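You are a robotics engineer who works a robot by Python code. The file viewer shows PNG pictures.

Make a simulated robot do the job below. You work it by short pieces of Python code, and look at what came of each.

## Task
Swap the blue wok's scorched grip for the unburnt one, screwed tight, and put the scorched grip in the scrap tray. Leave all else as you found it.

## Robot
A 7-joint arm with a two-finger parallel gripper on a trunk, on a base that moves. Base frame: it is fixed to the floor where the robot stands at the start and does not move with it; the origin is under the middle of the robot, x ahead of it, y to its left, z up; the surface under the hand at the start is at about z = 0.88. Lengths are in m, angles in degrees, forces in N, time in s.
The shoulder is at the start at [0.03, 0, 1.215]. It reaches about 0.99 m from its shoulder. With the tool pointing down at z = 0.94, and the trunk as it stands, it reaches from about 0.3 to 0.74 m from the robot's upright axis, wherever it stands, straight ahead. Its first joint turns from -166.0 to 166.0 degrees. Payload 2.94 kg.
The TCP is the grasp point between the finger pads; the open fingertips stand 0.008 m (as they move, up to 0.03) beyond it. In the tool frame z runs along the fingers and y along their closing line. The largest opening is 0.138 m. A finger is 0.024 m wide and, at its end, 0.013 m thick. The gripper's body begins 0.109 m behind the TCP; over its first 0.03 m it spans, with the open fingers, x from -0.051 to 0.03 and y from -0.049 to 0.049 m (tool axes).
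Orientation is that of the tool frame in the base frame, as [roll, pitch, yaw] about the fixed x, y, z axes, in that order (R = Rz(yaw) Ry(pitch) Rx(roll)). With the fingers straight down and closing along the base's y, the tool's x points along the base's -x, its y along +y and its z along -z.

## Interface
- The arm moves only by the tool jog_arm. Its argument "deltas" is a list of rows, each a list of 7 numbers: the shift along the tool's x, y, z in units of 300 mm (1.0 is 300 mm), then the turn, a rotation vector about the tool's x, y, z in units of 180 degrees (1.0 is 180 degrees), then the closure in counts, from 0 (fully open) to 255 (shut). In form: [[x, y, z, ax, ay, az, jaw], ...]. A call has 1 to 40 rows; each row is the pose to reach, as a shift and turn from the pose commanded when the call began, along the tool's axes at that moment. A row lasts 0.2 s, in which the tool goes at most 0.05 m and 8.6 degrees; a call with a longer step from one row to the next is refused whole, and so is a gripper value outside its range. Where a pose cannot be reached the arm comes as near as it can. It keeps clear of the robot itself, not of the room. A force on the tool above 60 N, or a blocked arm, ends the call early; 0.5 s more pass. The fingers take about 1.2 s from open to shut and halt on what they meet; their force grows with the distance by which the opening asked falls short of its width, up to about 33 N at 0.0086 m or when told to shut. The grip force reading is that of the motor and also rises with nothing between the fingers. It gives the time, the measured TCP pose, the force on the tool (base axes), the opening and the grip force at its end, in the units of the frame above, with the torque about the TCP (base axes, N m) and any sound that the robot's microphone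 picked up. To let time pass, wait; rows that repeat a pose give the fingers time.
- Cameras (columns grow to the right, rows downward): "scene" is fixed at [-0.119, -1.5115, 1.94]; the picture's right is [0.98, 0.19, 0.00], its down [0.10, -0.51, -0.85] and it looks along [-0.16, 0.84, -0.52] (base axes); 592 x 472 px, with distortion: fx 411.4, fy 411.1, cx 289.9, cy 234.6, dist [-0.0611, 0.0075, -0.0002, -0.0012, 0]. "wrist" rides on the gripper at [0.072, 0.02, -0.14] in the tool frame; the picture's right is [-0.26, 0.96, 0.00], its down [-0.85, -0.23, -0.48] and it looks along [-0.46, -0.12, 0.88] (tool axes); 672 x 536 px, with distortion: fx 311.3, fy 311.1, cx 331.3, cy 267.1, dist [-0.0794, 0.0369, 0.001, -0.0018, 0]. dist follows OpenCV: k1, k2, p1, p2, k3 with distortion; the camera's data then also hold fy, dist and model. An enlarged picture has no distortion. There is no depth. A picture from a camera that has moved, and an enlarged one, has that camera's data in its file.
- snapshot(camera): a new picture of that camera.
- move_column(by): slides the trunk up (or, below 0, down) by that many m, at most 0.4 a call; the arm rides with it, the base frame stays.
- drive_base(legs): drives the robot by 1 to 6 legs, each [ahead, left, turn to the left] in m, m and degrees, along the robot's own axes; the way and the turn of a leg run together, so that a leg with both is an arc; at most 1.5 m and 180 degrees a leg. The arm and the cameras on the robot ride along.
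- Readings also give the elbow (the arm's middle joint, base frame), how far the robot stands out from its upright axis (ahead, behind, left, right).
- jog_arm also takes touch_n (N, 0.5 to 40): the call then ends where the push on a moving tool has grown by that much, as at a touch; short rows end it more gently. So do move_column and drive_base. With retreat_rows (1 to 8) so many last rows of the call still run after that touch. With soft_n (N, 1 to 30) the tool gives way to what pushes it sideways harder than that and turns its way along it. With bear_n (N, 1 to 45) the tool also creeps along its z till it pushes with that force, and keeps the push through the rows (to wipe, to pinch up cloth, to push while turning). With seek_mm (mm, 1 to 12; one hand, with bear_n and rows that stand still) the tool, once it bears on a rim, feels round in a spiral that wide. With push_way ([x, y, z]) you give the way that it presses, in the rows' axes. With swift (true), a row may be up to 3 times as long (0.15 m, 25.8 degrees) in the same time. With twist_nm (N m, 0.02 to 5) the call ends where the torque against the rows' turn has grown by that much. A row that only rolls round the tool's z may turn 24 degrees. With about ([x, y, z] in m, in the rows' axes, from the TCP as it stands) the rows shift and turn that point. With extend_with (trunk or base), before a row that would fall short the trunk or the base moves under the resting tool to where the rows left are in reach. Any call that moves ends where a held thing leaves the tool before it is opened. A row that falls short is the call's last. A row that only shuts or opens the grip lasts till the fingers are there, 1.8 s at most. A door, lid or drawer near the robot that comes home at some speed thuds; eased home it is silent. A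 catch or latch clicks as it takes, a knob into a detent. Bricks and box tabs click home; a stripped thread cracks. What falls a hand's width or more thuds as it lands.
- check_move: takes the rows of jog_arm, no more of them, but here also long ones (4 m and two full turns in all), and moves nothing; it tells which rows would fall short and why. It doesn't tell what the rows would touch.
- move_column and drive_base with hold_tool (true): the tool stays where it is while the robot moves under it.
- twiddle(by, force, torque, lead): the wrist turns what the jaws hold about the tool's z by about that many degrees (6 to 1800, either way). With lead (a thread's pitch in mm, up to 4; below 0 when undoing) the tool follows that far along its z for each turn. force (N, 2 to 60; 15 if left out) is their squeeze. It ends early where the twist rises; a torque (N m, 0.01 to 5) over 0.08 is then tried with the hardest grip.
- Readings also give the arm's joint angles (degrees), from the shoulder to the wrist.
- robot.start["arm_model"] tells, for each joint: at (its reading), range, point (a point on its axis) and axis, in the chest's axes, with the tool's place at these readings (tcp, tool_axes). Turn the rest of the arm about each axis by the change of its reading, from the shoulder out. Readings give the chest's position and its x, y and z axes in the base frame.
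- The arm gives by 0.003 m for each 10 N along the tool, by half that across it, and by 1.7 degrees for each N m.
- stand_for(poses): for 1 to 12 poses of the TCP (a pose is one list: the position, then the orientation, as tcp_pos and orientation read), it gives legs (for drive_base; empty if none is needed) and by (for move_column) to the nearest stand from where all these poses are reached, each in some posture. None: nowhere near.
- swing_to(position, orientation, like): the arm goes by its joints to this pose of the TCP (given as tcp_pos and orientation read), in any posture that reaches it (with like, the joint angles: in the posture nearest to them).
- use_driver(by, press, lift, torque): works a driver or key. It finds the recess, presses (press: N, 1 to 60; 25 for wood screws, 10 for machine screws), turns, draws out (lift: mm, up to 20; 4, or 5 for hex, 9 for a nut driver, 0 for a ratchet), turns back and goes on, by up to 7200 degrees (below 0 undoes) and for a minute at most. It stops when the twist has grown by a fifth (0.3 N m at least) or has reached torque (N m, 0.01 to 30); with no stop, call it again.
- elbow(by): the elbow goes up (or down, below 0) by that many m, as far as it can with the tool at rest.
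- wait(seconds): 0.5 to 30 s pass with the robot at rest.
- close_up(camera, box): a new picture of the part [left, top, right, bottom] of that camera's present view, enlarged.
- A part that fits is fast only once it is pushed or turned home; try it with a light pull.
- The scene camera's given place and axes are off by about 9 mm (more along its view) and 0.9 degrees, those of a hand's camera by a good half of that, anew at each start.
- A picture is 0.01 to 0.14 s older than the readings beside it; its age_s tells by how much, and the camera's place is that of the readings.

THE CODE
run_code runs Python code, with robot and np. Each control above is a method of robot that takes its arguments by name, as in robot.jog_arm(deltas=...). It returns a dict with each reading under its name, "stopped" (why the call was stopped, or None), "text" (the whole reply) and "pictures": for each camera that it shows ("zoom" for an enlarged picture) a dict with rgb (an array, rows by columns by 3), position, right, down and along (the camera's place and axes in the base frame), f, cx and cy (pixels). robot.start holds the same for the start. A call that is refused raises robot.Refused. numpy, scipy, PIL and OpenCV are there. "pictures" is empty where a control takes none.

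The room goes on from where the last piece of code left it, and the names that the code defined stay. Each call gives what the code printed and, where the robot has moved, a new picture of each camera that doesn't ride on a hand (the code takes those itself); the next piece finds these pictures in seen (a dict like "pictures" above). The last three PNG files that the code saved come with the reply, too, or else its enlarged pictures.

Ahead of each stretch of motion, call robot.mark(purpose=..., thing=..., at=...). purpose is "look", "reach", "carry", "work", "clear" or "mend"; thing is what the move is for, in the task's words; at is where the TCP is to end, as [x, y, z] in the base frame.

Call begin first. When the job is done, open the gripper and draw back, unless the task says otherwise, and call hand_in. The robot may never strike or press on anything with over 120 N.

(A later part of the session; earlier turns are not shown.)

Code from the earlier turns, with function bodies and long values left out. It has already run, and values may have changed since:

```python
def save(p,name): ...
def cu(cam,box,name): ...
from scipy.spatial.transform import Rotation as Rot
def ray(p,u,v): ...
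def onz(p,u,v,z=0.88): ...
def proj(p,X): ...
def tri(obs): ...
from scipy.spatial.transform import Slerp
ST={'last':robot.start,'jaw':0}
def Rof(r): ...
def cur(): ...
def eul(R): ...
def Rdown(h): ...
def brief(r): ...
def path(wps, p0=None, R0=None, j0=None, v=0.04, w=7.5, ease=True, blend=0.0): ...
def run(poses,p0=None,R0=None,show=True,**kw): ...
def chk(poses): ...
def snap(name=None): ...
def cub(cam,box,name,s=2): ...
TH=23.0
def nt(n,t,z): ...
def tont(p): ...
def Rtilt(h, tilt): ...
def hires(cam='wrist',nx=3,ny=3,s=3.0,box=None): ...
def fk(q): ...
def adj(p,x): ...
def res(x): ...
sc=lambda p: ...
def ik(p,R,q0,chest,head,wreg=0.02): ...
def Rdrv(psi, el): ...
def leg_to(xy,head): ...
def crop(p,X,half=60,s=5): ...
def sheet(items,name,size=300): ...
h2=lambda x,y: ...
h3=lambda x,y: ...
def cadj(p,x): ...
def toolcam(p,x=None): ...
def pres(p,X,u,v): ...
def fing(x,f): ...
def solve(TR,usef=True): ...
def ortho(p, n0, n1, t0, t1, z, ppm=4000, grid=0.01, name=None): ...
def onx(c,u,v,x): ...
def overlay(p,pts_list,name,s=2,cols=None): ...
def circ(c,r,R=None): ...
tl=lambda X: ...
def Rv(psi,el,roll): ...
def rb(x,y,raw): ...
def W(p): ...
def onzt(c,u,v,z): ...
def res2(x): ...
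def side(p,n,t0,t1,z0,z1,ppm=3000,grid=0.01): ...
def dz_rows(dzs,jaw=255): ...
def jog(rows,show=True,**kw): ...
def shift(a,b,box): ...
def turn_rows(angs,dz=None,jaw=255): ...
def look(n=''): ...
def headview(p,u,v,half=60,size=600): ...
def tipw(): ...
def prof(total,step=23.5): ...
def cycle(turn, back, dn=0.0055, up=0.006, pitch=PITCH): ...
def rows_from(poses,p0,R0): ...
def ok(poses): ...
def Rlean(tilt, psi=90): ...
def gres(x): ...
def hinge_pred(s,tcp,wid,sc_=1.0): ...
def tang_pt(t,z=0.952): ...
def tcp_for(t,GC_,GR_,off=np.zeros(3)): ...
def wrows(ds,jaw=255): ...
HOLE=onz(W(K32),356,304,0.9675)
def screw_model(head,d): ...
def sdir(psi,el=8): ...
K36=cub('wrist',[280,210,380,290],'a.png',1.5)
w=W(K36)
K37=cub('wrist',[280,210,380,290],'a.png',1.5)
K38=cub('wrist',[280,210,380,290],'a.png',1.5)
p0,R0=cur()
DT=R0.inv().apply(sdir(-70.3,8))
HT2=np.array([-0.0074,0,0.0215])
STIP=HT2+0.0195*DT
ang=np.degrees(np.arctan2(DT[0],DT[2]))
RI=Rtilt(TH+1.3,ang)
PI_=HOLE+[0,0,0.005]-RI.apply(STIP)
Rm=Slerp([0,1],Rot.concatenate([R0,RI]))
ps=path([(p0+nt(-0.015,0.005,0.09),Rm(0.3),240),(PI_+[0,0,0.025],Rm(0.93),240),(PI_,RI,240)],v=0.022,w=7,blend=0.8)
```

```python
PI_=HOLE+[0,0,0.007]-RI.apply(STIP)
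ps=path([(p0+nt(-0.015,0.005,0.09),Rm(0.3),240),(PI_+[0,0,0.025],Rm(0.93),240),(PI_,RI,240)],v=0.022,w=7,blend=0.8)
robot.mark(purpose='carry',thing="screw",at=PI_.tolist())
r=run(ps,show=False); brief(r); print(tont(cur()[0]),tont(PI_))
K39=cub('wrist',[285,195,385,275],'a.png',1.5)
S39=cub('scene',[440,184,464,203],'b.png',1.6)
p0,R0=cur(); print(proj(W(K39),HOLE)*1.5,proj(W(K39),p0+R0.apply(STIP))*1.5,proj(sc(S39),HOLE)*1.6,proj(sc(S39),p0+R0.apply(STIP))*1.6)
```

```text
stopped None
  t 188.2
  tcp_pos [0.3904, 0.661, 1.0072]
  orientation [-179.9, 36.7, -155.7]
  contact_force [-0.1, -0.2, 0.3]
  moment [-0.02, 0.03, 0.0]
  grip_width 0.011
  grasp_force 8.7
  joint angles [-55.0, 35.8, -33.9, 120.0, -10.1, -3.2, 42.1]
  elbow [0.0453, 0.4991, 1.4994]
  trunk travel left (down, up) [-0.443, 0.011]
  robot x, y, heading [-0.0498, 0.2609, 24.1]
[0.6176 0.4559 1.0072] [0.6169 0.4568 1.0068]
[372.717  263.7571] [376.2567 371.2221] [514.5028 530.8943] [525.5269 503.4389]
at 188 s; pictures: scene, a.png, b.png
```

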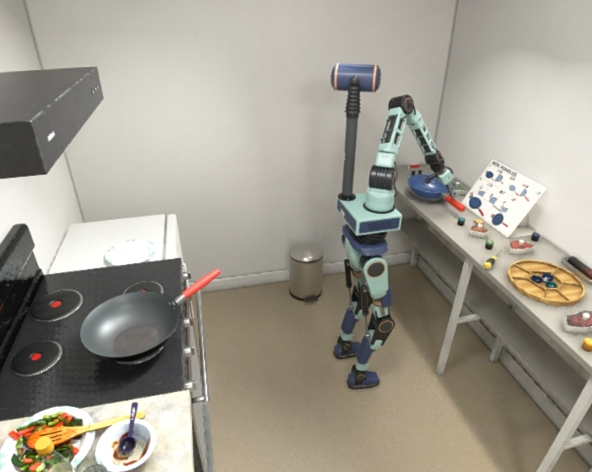

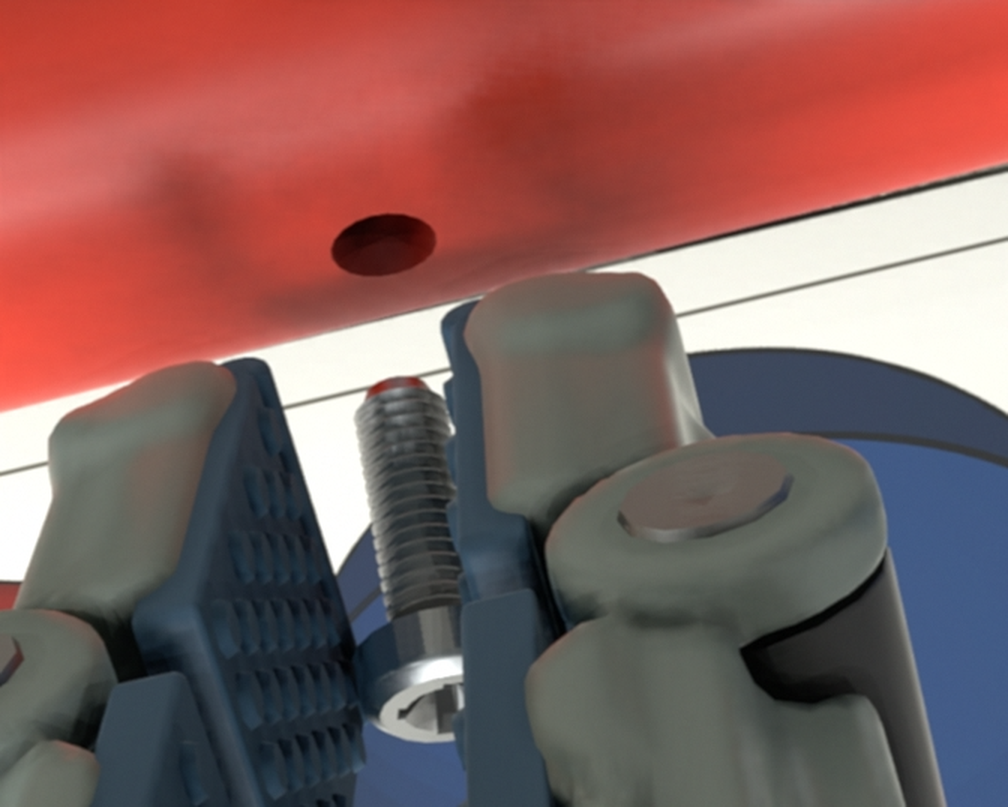

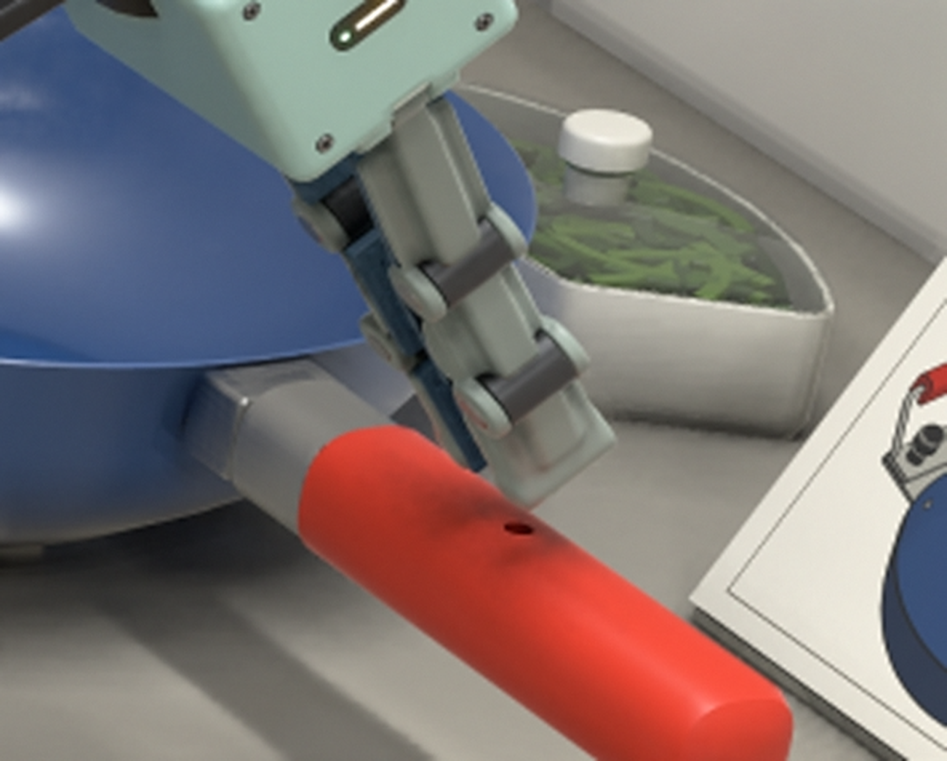

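```python
c=toolcam(K39); w=W(K39); p0,R0=cur()
# screw pose in the hand from the picture taken while it lay on the table
p37=np.array([0.5261,0.6574,0.9081]); w37=W(K37); R37=Rot.from_euler('xyz',[179.8,-45.3,-47.4],degrees=True)
for zt in (0.8815,0.8825,0.8835):
    a=R37.inv().apply(onz(w37,448/1.5,236/1.5,zt+0.0027)-p37); b=R37.inv().apply(onz(w37,493/1.5,521/1.5,zt+0.0054)-p37); print(zt,a,b,np.linalg.norm(a-b))
Hh=onz(w,384/1.5,244/1.5,0.9675); print('hole',tont(Hh),'dia',np.linalg.norm(onz(w,332/1.5,250/1.5,0.9675)-onz(w,436/1.5,239/1.5,0.9675)))
overlay(c,screw_model(HT2,DT),'a.png',1.5);
```

```text
0.8815 [0.0045 0.0004 0.0385] [-0.0076  0.0003  0.0224] 0.020166790610520118
0.8825 [0.0049 0.0005 0.0375] [-0.0072  0.0005  0.0215] 0.020060884488062543
0.8835 [0.0053 0.0007 0.0365] [-0.0067  0.0006  0.0205] 0.019954988905356425
hole [0.6339 0.4582 0.9675] dia 0.006549733972115376
at 188 s; pictures: a.png
```

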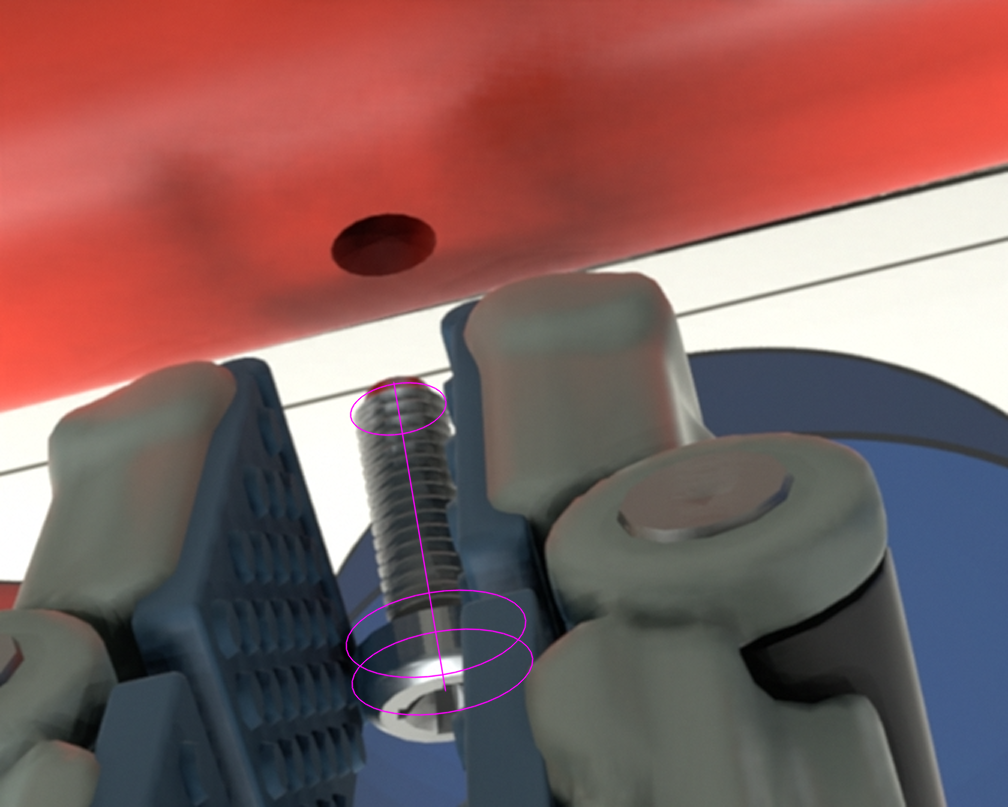

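```python
o,d=ray(c,399/1.5,392/1.5); T0=np.array([0.0047,0.0004,0.0377]); STIP=o+d*((T0-o)@d); print(STIP)
def gap(K,u,v,zh=0.9668):
    p0,R0=cur(); Hh=onz(W(K),u/1.5,v/1.5,zh); tp=p0+R0.apply(STIP); print('hole',tont(Hh),'tip',tont(tp)); return Hh-tp
g=gap(K39,384,244); print(tont(g))
robot.mark(purpose='carry',thing="screw",at=(p0+g-[0,0,0.007]).tolist())
r=jog(wrows([g*[0.7,0.7,0.4],g+[0,0,0.0015]],jaw=240),show=False); brief(r)
K40=cub('wrist',[285,195,385,275],'a.png',1.5)
```

```text
[0.0033 0.0001 0.0371]
hole [0.6349 0.4581 0.9668] tip [0.6372 0.4564 0.9755]
[-0.0022  0.0018 -0.0087]
  stopped None
  t 189.1
  tcp_pos [0.3878, 0.6624, 0.9997]
  orientation [-180.0, 36.7, -155.7]
  contact_force [0.1, -0.6, -0.2]
  moment [0.01, 0.0, -0.02]
  grip_width 0.011
  grasp_force 8.0
  joint angles [-55.6, 36.8, -34.0, 120.2, -9.5, -4.2, 42.4]
  elbow [0.0404, 0.5033, 1.4908]
  trunk travel left (down, up) [-0.443, 0.011]
  robot x, y, heading [-0.0498, 0.2609, 24.1]
at 189 s; pictures: scene, a.png
```

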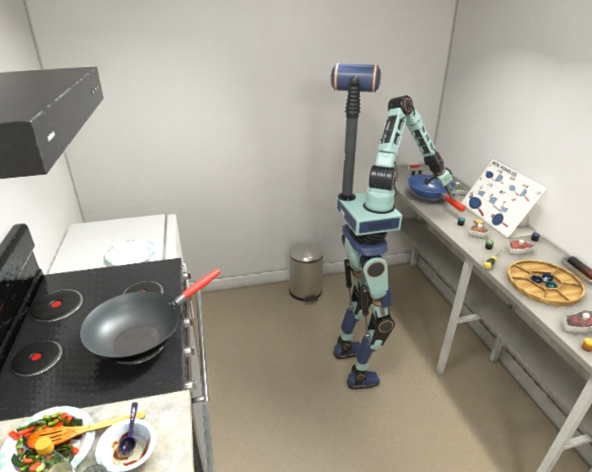

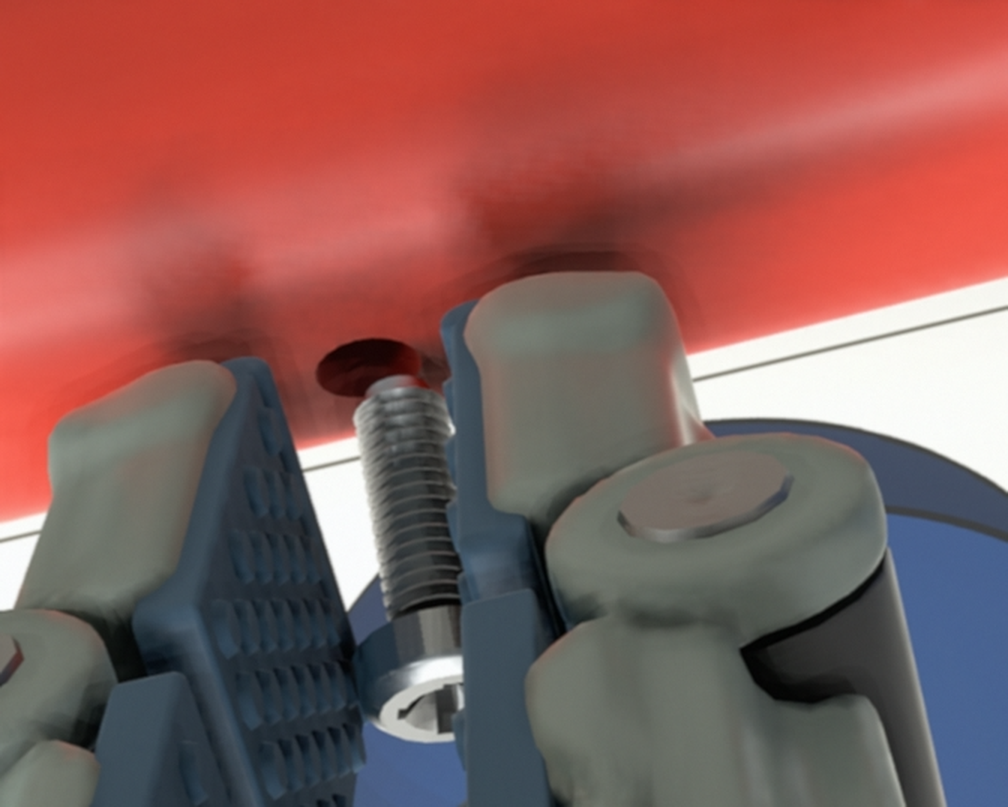

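```python
g=gap(K40,369,367); print(tont(g))
r=jog(wrows([g*[1,1,0]],jaw=240),show=False); print(tont(cur()[0]),r['contact_force'])
K41=cub('wrist',[285,195,385,275],'a.png',1.5)
```

```text
hole [0.6323 0.4578 0.9668] tip [0.6353 0.4587 0.968 ]
[-0.003  -0.0009 -0.0012]
[0.6125 0.4584 0.9995] [-0.1, 0.0, 0.8]
at 190 s; pictures: scene, a.png
```

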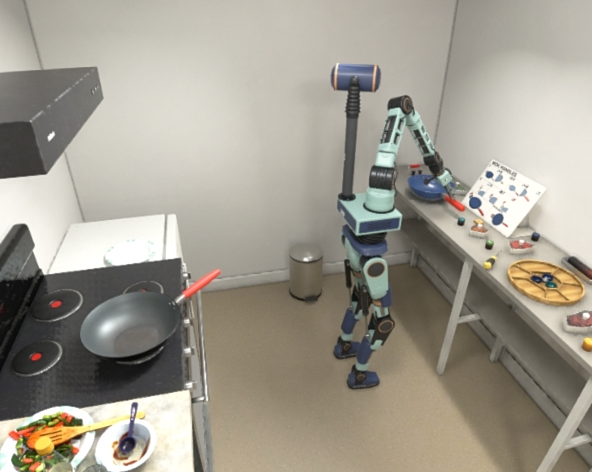

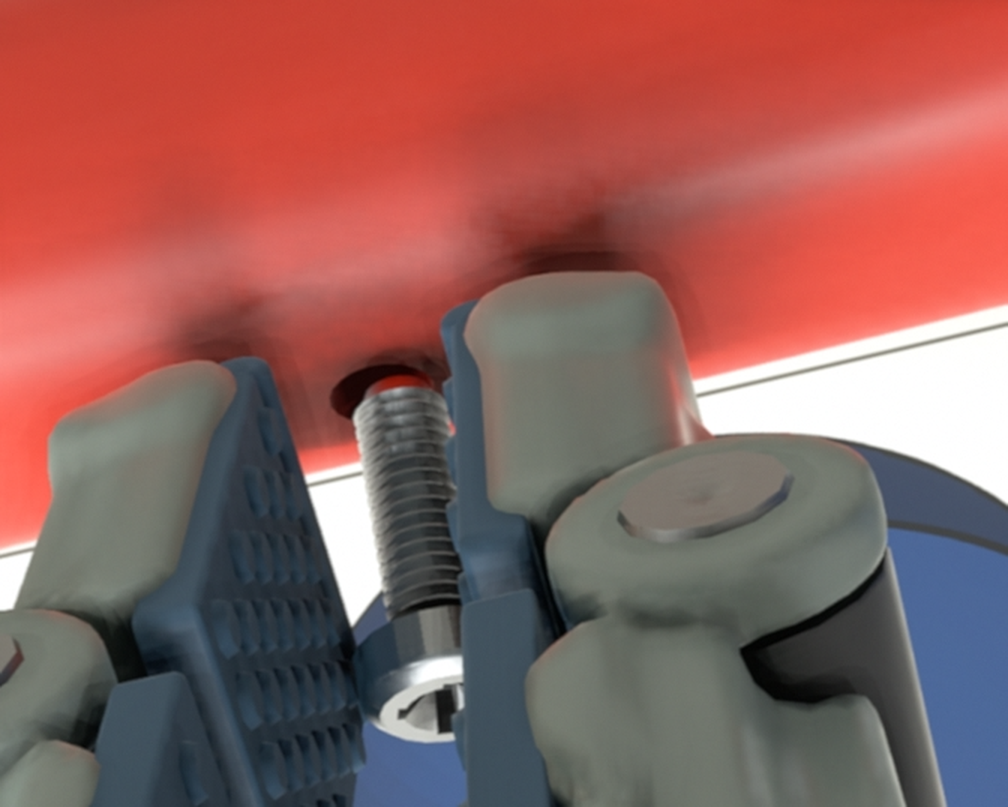

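```python
K42=cub('wrist',[262,205,382,301],'a.png',1.5); c=toolcam(K42)
S42=cub('scene',[440,184,464,203],'b.png',1.6)
p0,R0=cur()
s=sc(S42)
hL=[0.0135,-0.0195,-0.0125];hR=[0.0135,0.0195,-0.0125]
overlay(s,[[p0+R0.apply(q)] for q in (hL,hR,[0.0135,-0.0205,-0.0515],[0.0135,0.0205,-0.0515],[-0.0135,-0.0195,-0.0125],[-0.0135,-0.0205,-0.0515])]+[[p0+R0.apply(q) for q in ([0.012,0.0055,-0.008],[0.012,0.0055,0.025],[-0.012,0.0055,0.025])],[p0+R0.apply(q) for q in ([0.012,-0.0185,0.0],[0.012,-0.0185,0.025],[-0.012,-0.0185,0.025],[-0.012,-0.0185,0.0])],[p0+R0.apply(HT2),p0+R0.apply(STIP)],circ(HOLE,0.0033)],'b.png',2.4);
```

```text
at 190 s; pictures: a.png, b.png
```

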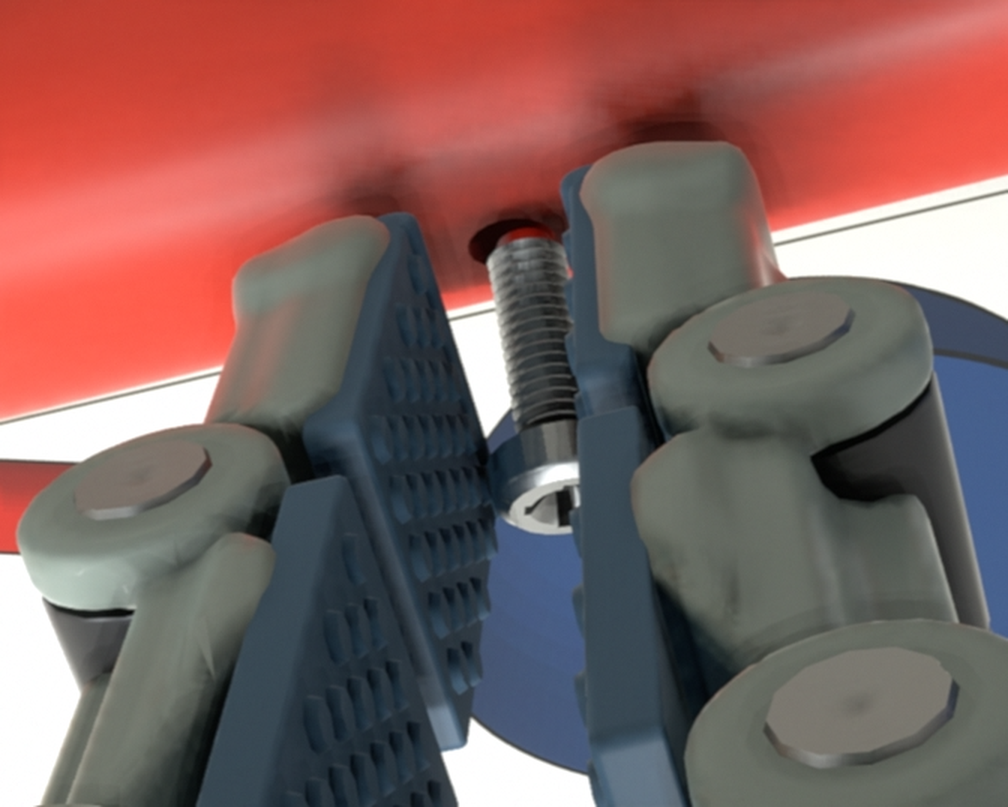

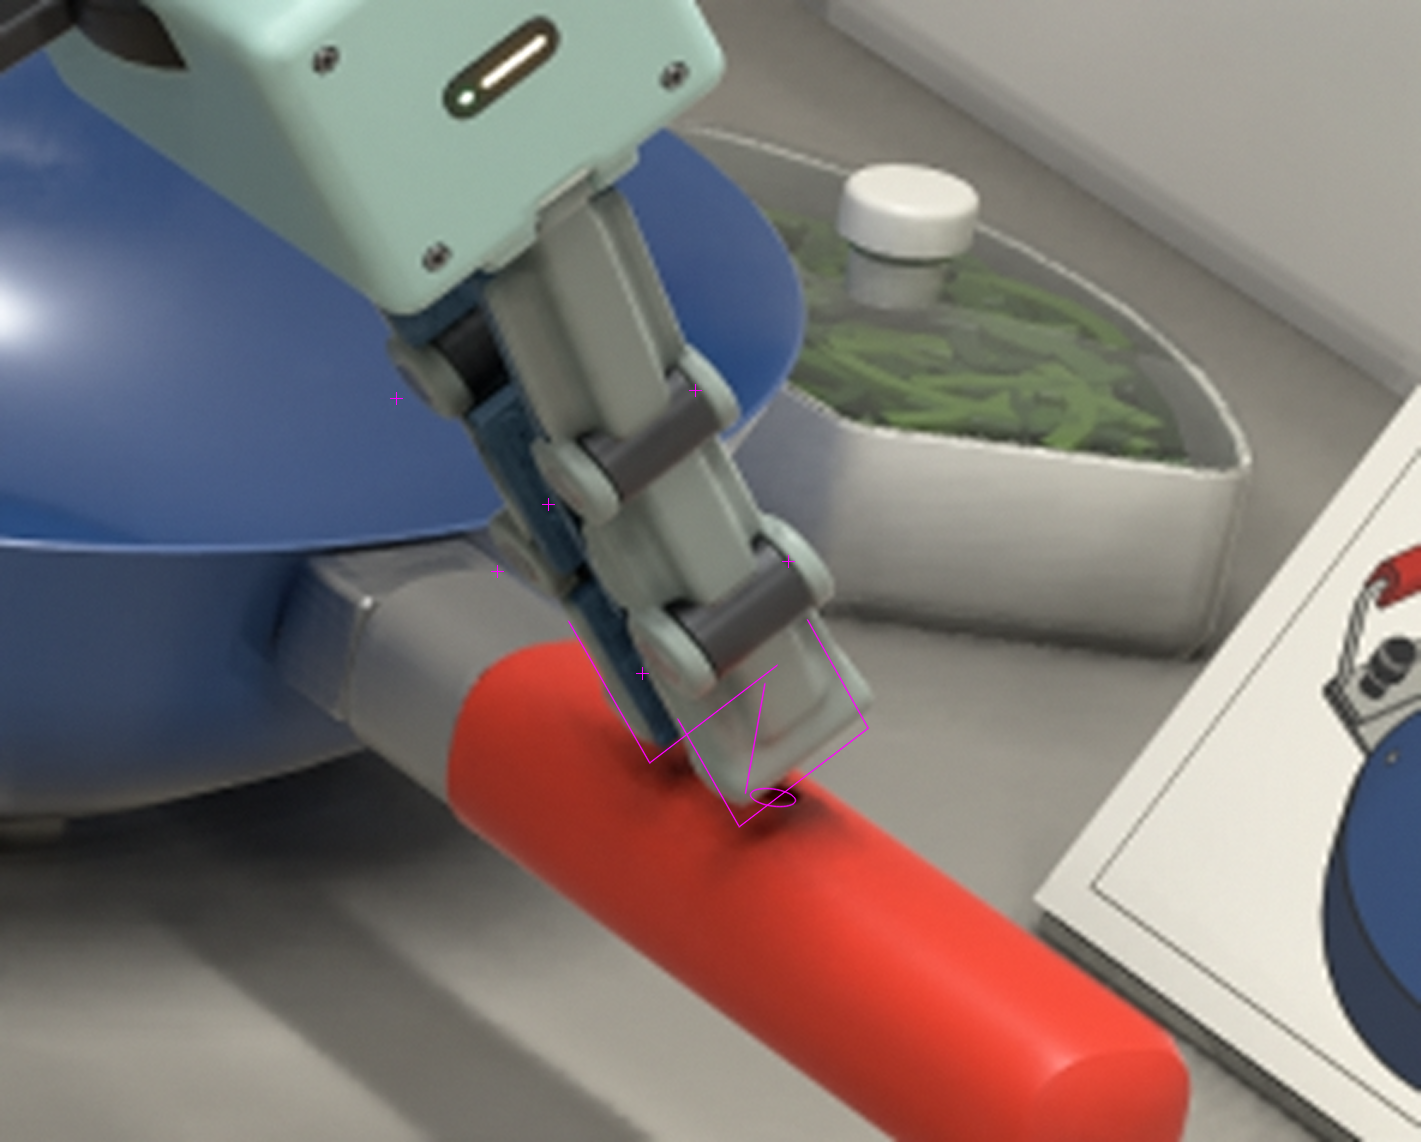

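```python
def jac(p,X,s_): return np.array([(proj(p,X+0.001*e)-proj(p,X))*s_ for e in (nt(1,0,0),nt(0,1,0),np.array([0,0,1.]))]).T
print('caps in tool',[onx(c,u/1.5,v/1.5,0.0135) for u,v in [(143,479),(781,331),(860,706)]])
Js=jac(s,HOLE,2.4); Jw=jac(W(K41),HOLE,1.5); print(Js,Jw)
caps=[[0.0135,-0.0195,-0.0118],[0.0135,0.0195,-0.0118],[0.0135,-0.0205,-0.051],[0.0135,0.0205,-0.051]]
obs=np.array([(659,657),(512,550),(563,487),(409,380)])
dd=(obs-np.array([proj(s,p0+R0.apply(q))*2.4+0.7 for q in caps])).mean(0); print(dd)
tip_s=proj(s,p0+R0.apply(STIP))*2.4+0.7+dd
hole_s=np.array([518,528])/1.6*2.4
A=np.vstack([Js/4,Jw/3]); b=np.r_[(tip_s-hole_s)/4,(np.array([399,392])-[383,392])/3]
x=np.linalg.lstsq(A,b,rcond=None)[0]; print('tip - hole (n,t,z) mm',x, A@x-b)
```

```text
caps in tool [array([ 0.0135, -0.0188, -0.0112]), array([ 0.0135,  0.019 , -0.0115]), array([ 0.0135,  0.02  , -0.0508])]
[[ 5.7894 -3.6114  1.245 ]
 [-0.6538 -2.6647 -5.8466]] [[ 3.212  15.1912  2.1582]
 [ 7.7191 -3.4951 13.2834]]
[ 13.4325 -20.4739]
tip - hole (n,t,z) mm [-3.2421  1.4274  2.3391] [-0.5922  0.9926  0.106   0.3521]
at 190 s; pictures: none, as the robot has not moved
```

```python
r=jog(wrows([nt(0.0031,-0.0013,-0.0008)],jaw=240),show=False); print(tont(cur()[0]),r['contact_force'])
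K43=cub('wrist',[285,195,385,275],'a.png',1.5)
S43=cub('scene',[440,184,464,203],'b.png',2.4)
sh=shift(S42,S43,[225,150,345,290])*2.4; print('fingers moved px',sh,'tip now',tip_s+sh-hole_s)
```

```text
[0.6157 0.4551 0.9987] [-0.4, -0.9, 0.1]
fingers moved px [23.7707  7.9017] tip now [  5.1269 -11.4283]
at 190 s; pictures: scene, a.png, b.png
```

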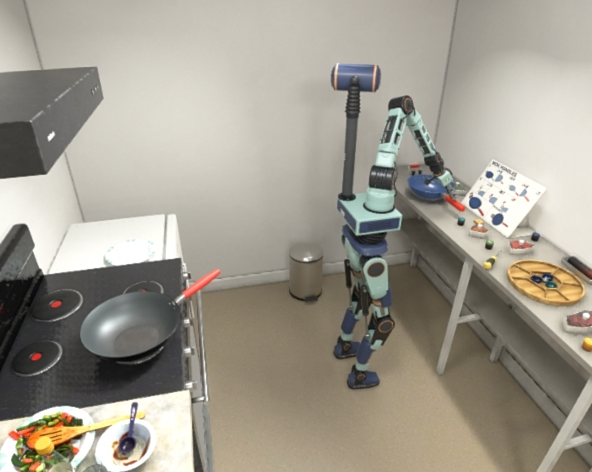

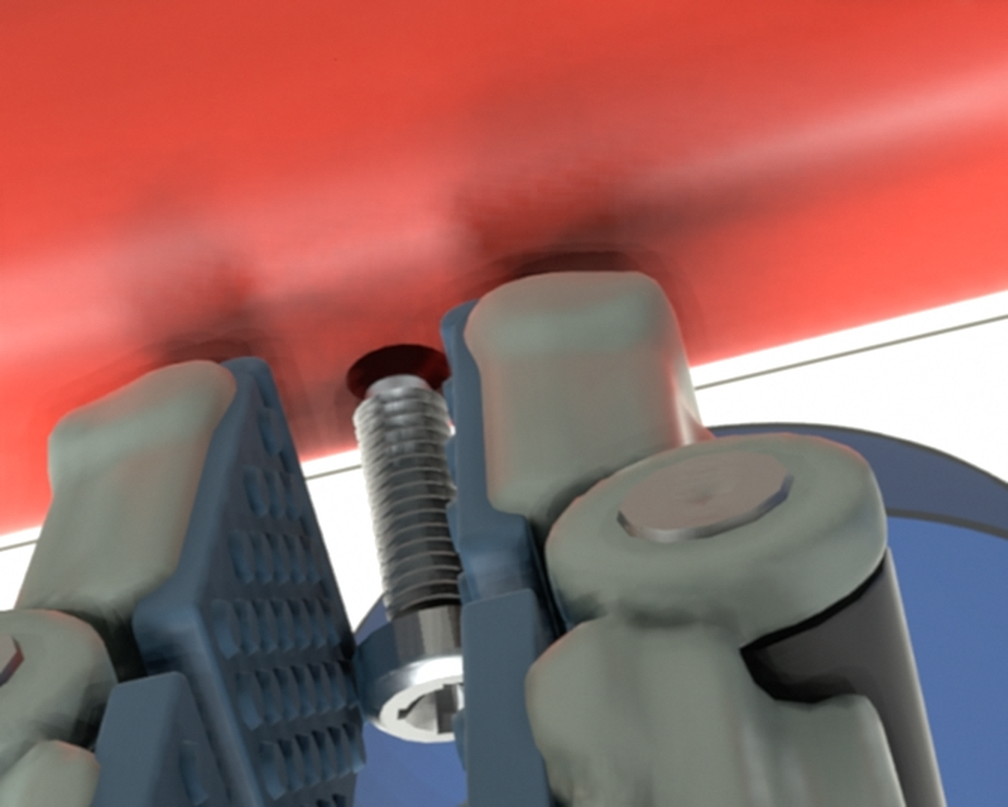

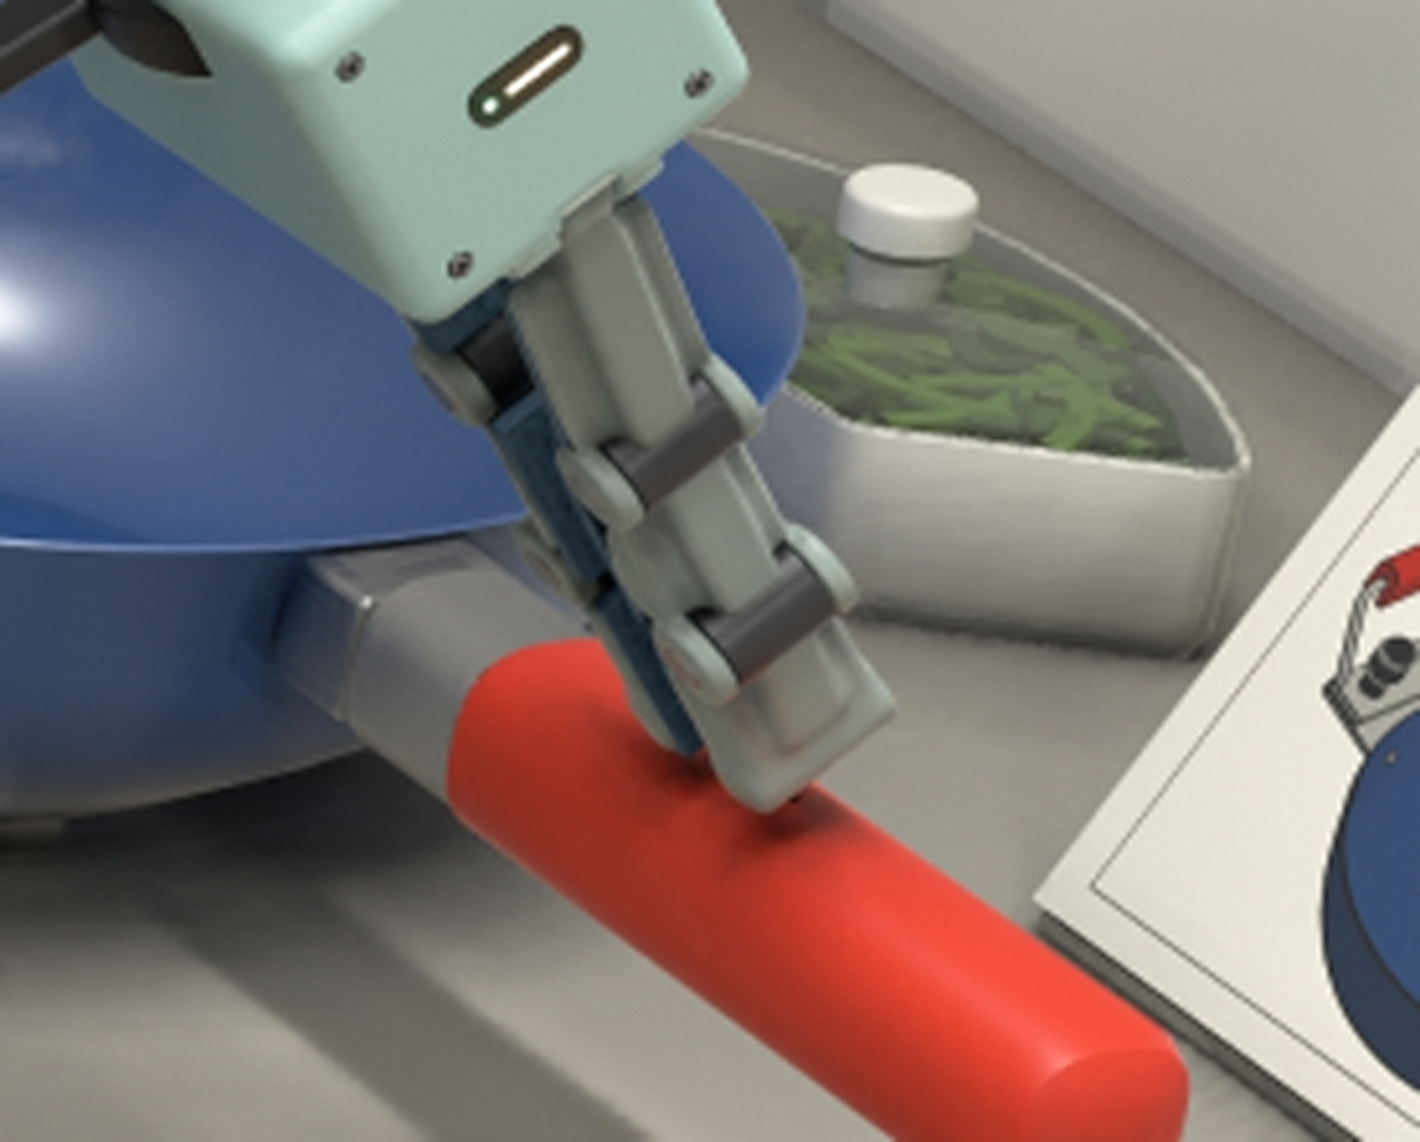

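```python
p0,R0=cur()
r=jog(wrows([nt(0,0.0001,-z) for z in (0.001,0.002,0.003,0.0045,0.006,0.0075,0.009,0.0105)],jaw=240),touch_n=3); print(tont(cur()[0]-p0))
K44=cub('wrist',[285,195,385,275],'a.png',1.5)
```

```text
t: 191.5
tcp_pos: [0.3878, 0.6612, 0.998]
orientation: [-179.9, 36.7, -155.8]
contact_force: [0.4, 0.7, -0.6]
moment: [0.04, -0.02, 0.02]
grip_width: 0.011
grasp_force: 8.5

[-0.0003  0.002  -0.0007]
at 191 s; pictures: scene, a.png
```

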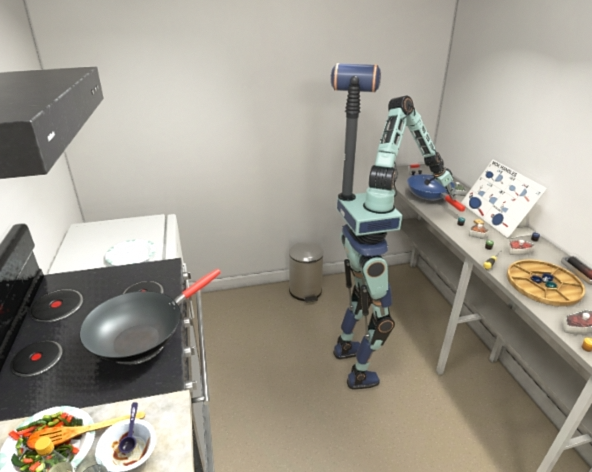

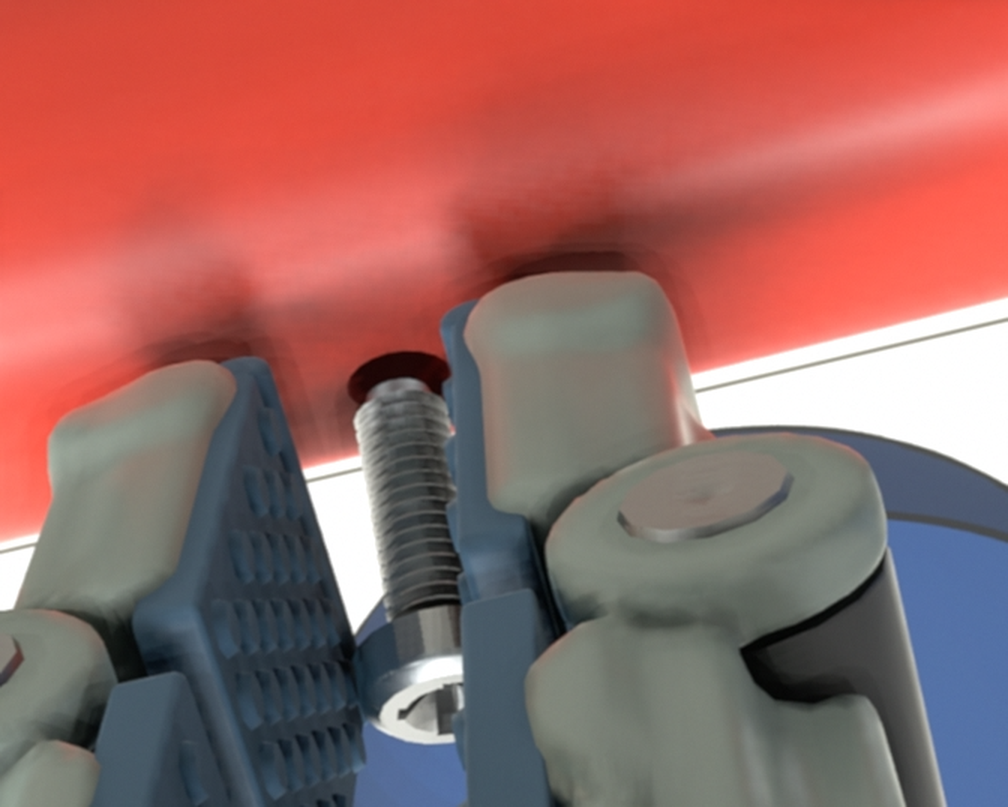

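```python
print(ST['last']['stopped'])
p0,R0=cur()
o=nt(-0.0012,0.0003,0)
r=jog(wrows([o+[0,0,0.0003]]+[o+[0,0,-z] for z in (0.0004,0.0012,0.002,0.003,0.0045,0.006,0.0075,0.009)],jaw=240),touch_n=3); print(r['stopped'],tont(cur()[0]-p0))
K45=cub('wrist',[285,195,385,275],'a.png',1.5)
```

```text
stopped in row 4: the force on the tool changed by as much as was asked; the commanded pose now lies on the row's line, as far along as the tool got
t: 193.5
tcp_pos: [0.388, 0.6617, 0.9905]
orientation: [180.0, 36.7, -155.8]
contact_force: [0.1, -0.9, -0.3]
moment: [0.01, -0.02, -0.02]
grip_width: 0.011
grasp_force: 7.9

None [ 0.0004  0.0004 -0.0075]
at 194 s; pictures: scene, a.png
```

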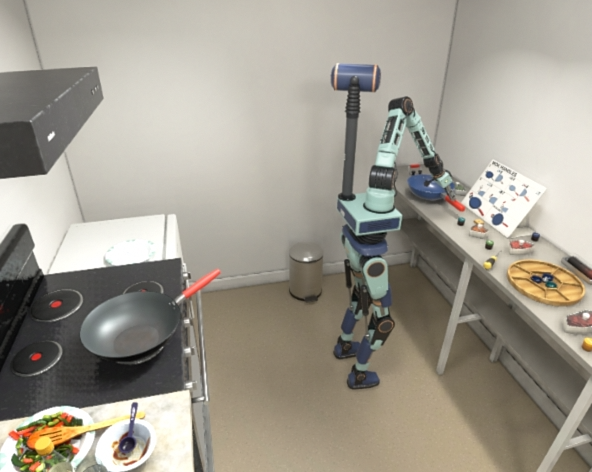

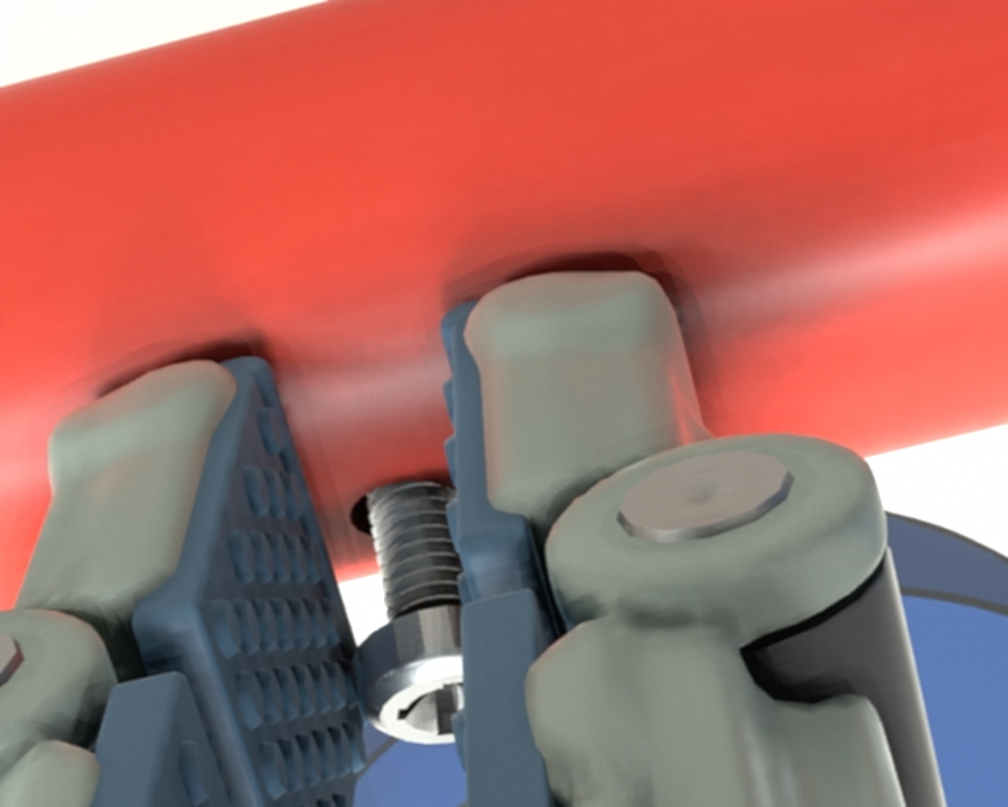

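```python
robot.mark(purpose='clear',thing="screw",at=cur()[0].tolist())
r=jog([[0,0,0,0,0,0,218]],show=False); print(r['grip_width'],r['contact_force'])
K46=cub('wrist',[285,195,385,275],'a.png',1.5)
```

```text
0.0202 [-0.8, -0.2, 2.2]
at 194 s; pictures: scene, a.png
```

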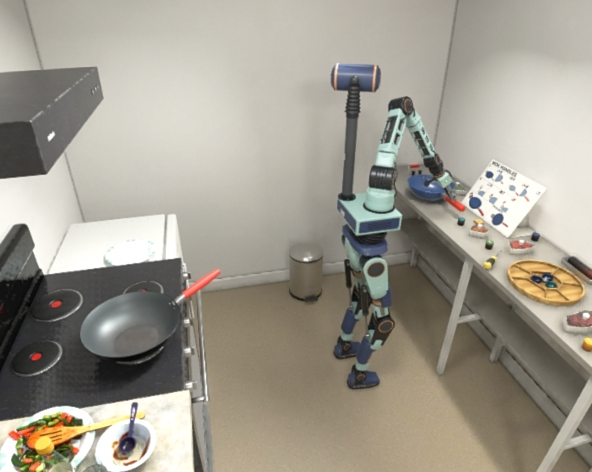

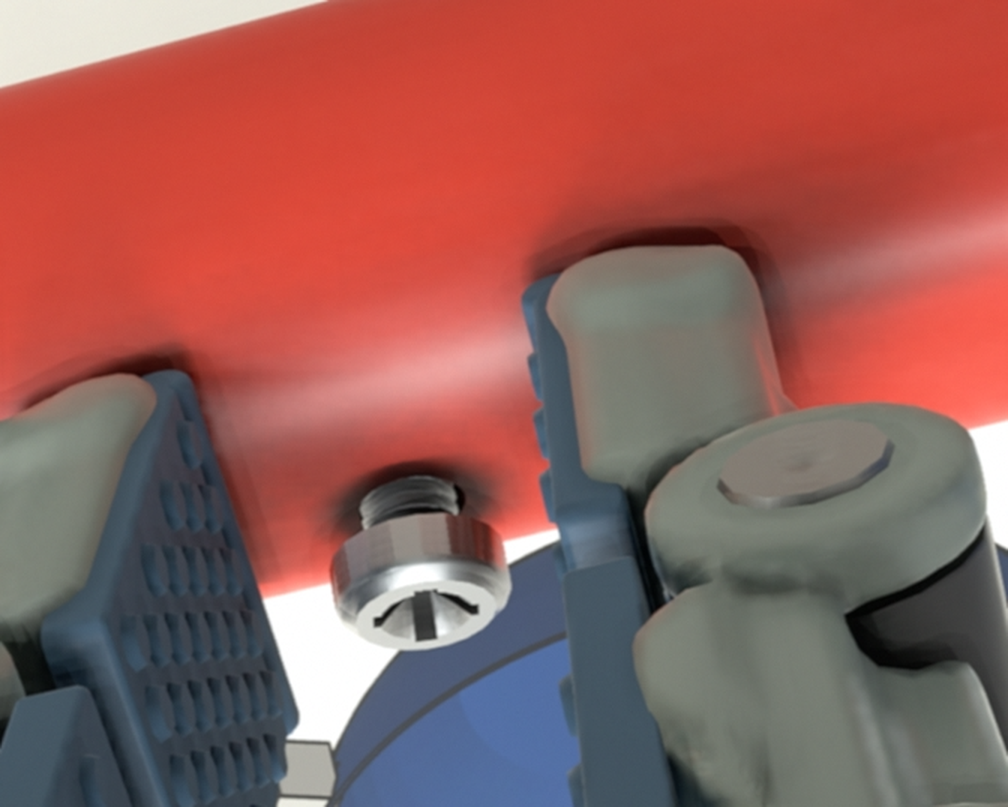

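```python
p0,R0=cur()
Rv0=Rdown(TH+1.3); tg=nt(0.6357,0.4571,1.003)
ps=path([(p0+[0,0,0.009],R0,218),((p0+tg)/2+[0,0,0.009],Rtilt(TH+1.3,17),220),(tg,Rv0,220)],v=0.012,w=7,blend=0.4); ok(ps)
robot.mark(purpose='reach',thing="screw",at=tg.tolist())
r=run(ps,show=False); brief(r); print(tont(cur()[0]))
K47=cub('wrist',[285,195,385,275],'a.png',1.5)
S47=cub('scene',[440,184,464,203],'b.png',1.6)
```

```text
stopped None
  t 196.3
  tcp_pos [0.4063, 0.67, 1.0014]
  orientation [179.7, -0.2, -156.0]
  contact_force [0.7, -0.5, 0.3]
  moment [0.02, 0.02, -0.01]
  grip_width 0.0194
  grasp_force 0.1
  joint angles [-17.3, 45.3, 2.1, 80.7, -1.6, 54.1, 19.9]
  elbow [0.1885, 0.4605, 1.4515]
  trunk travel left (down, up) [-0.443, 0.011]
  robot x, y, heading [-0.0498, 0.2609, 24.1]
[0.6358 0.458  1.0014]
at 196 s; pictures: scene, a.png, b.png
```

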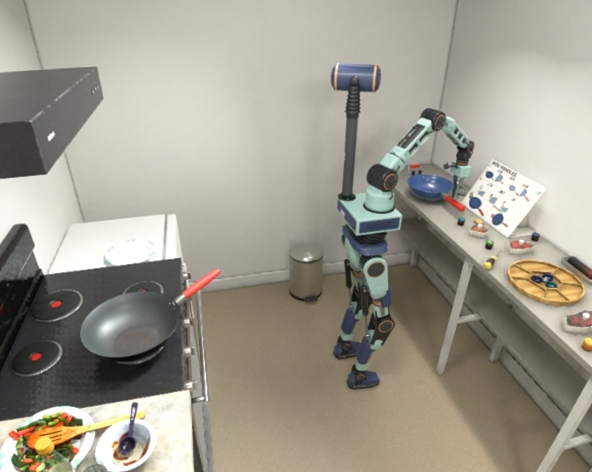

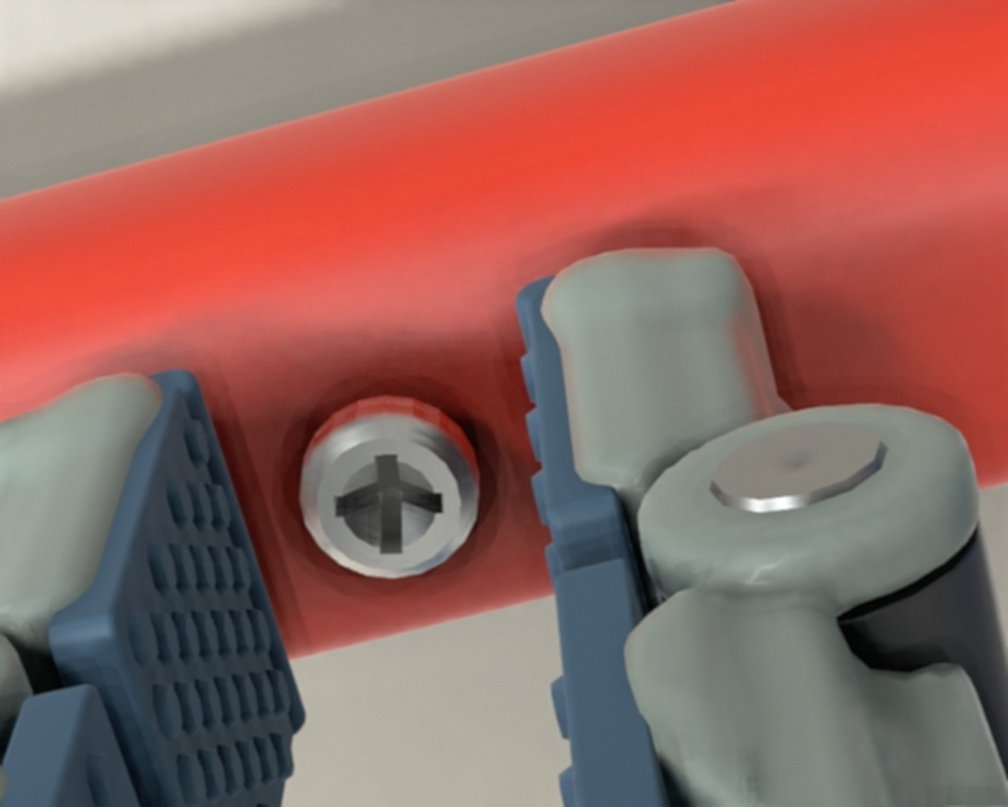

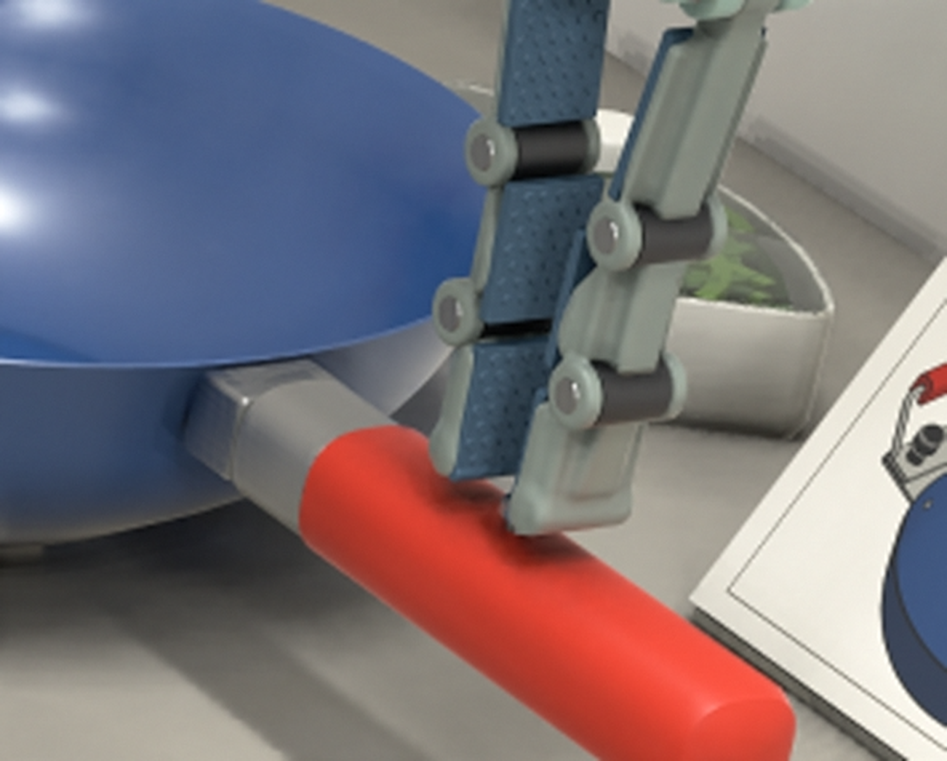

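```python
c=toolcam(K47); p0,R0=cur()
e=onzt(c,389/1.5,505/1.5,p0[2]-0.975); print('head in tool',e,tont(p0+R0.apply(e)))
dzz=p0[2]-0.9947
r=jog([[e[0]/0.3*0.8,e[1]/0.3*0.8,dzz*0.5/0.3,0,0,0,220],[e[0]/0.3*0.8,e[1]/0.3*0.8,dzz/0.3,0,0,0,220]],show=False); print(tont(cur()[0]),r['contact_force'])
K48=cub('wrist',[285,195,385,275],'a.png',1.5)
```

```text
head in tool [ 0.0006 -0.001   0.0264] [0.6351 0.4571 0.975 ]
[0.6351 0.4571 0.9955] [0.1, -0.1, 0.6]
at 197 s; pictures: scene, a.png
```

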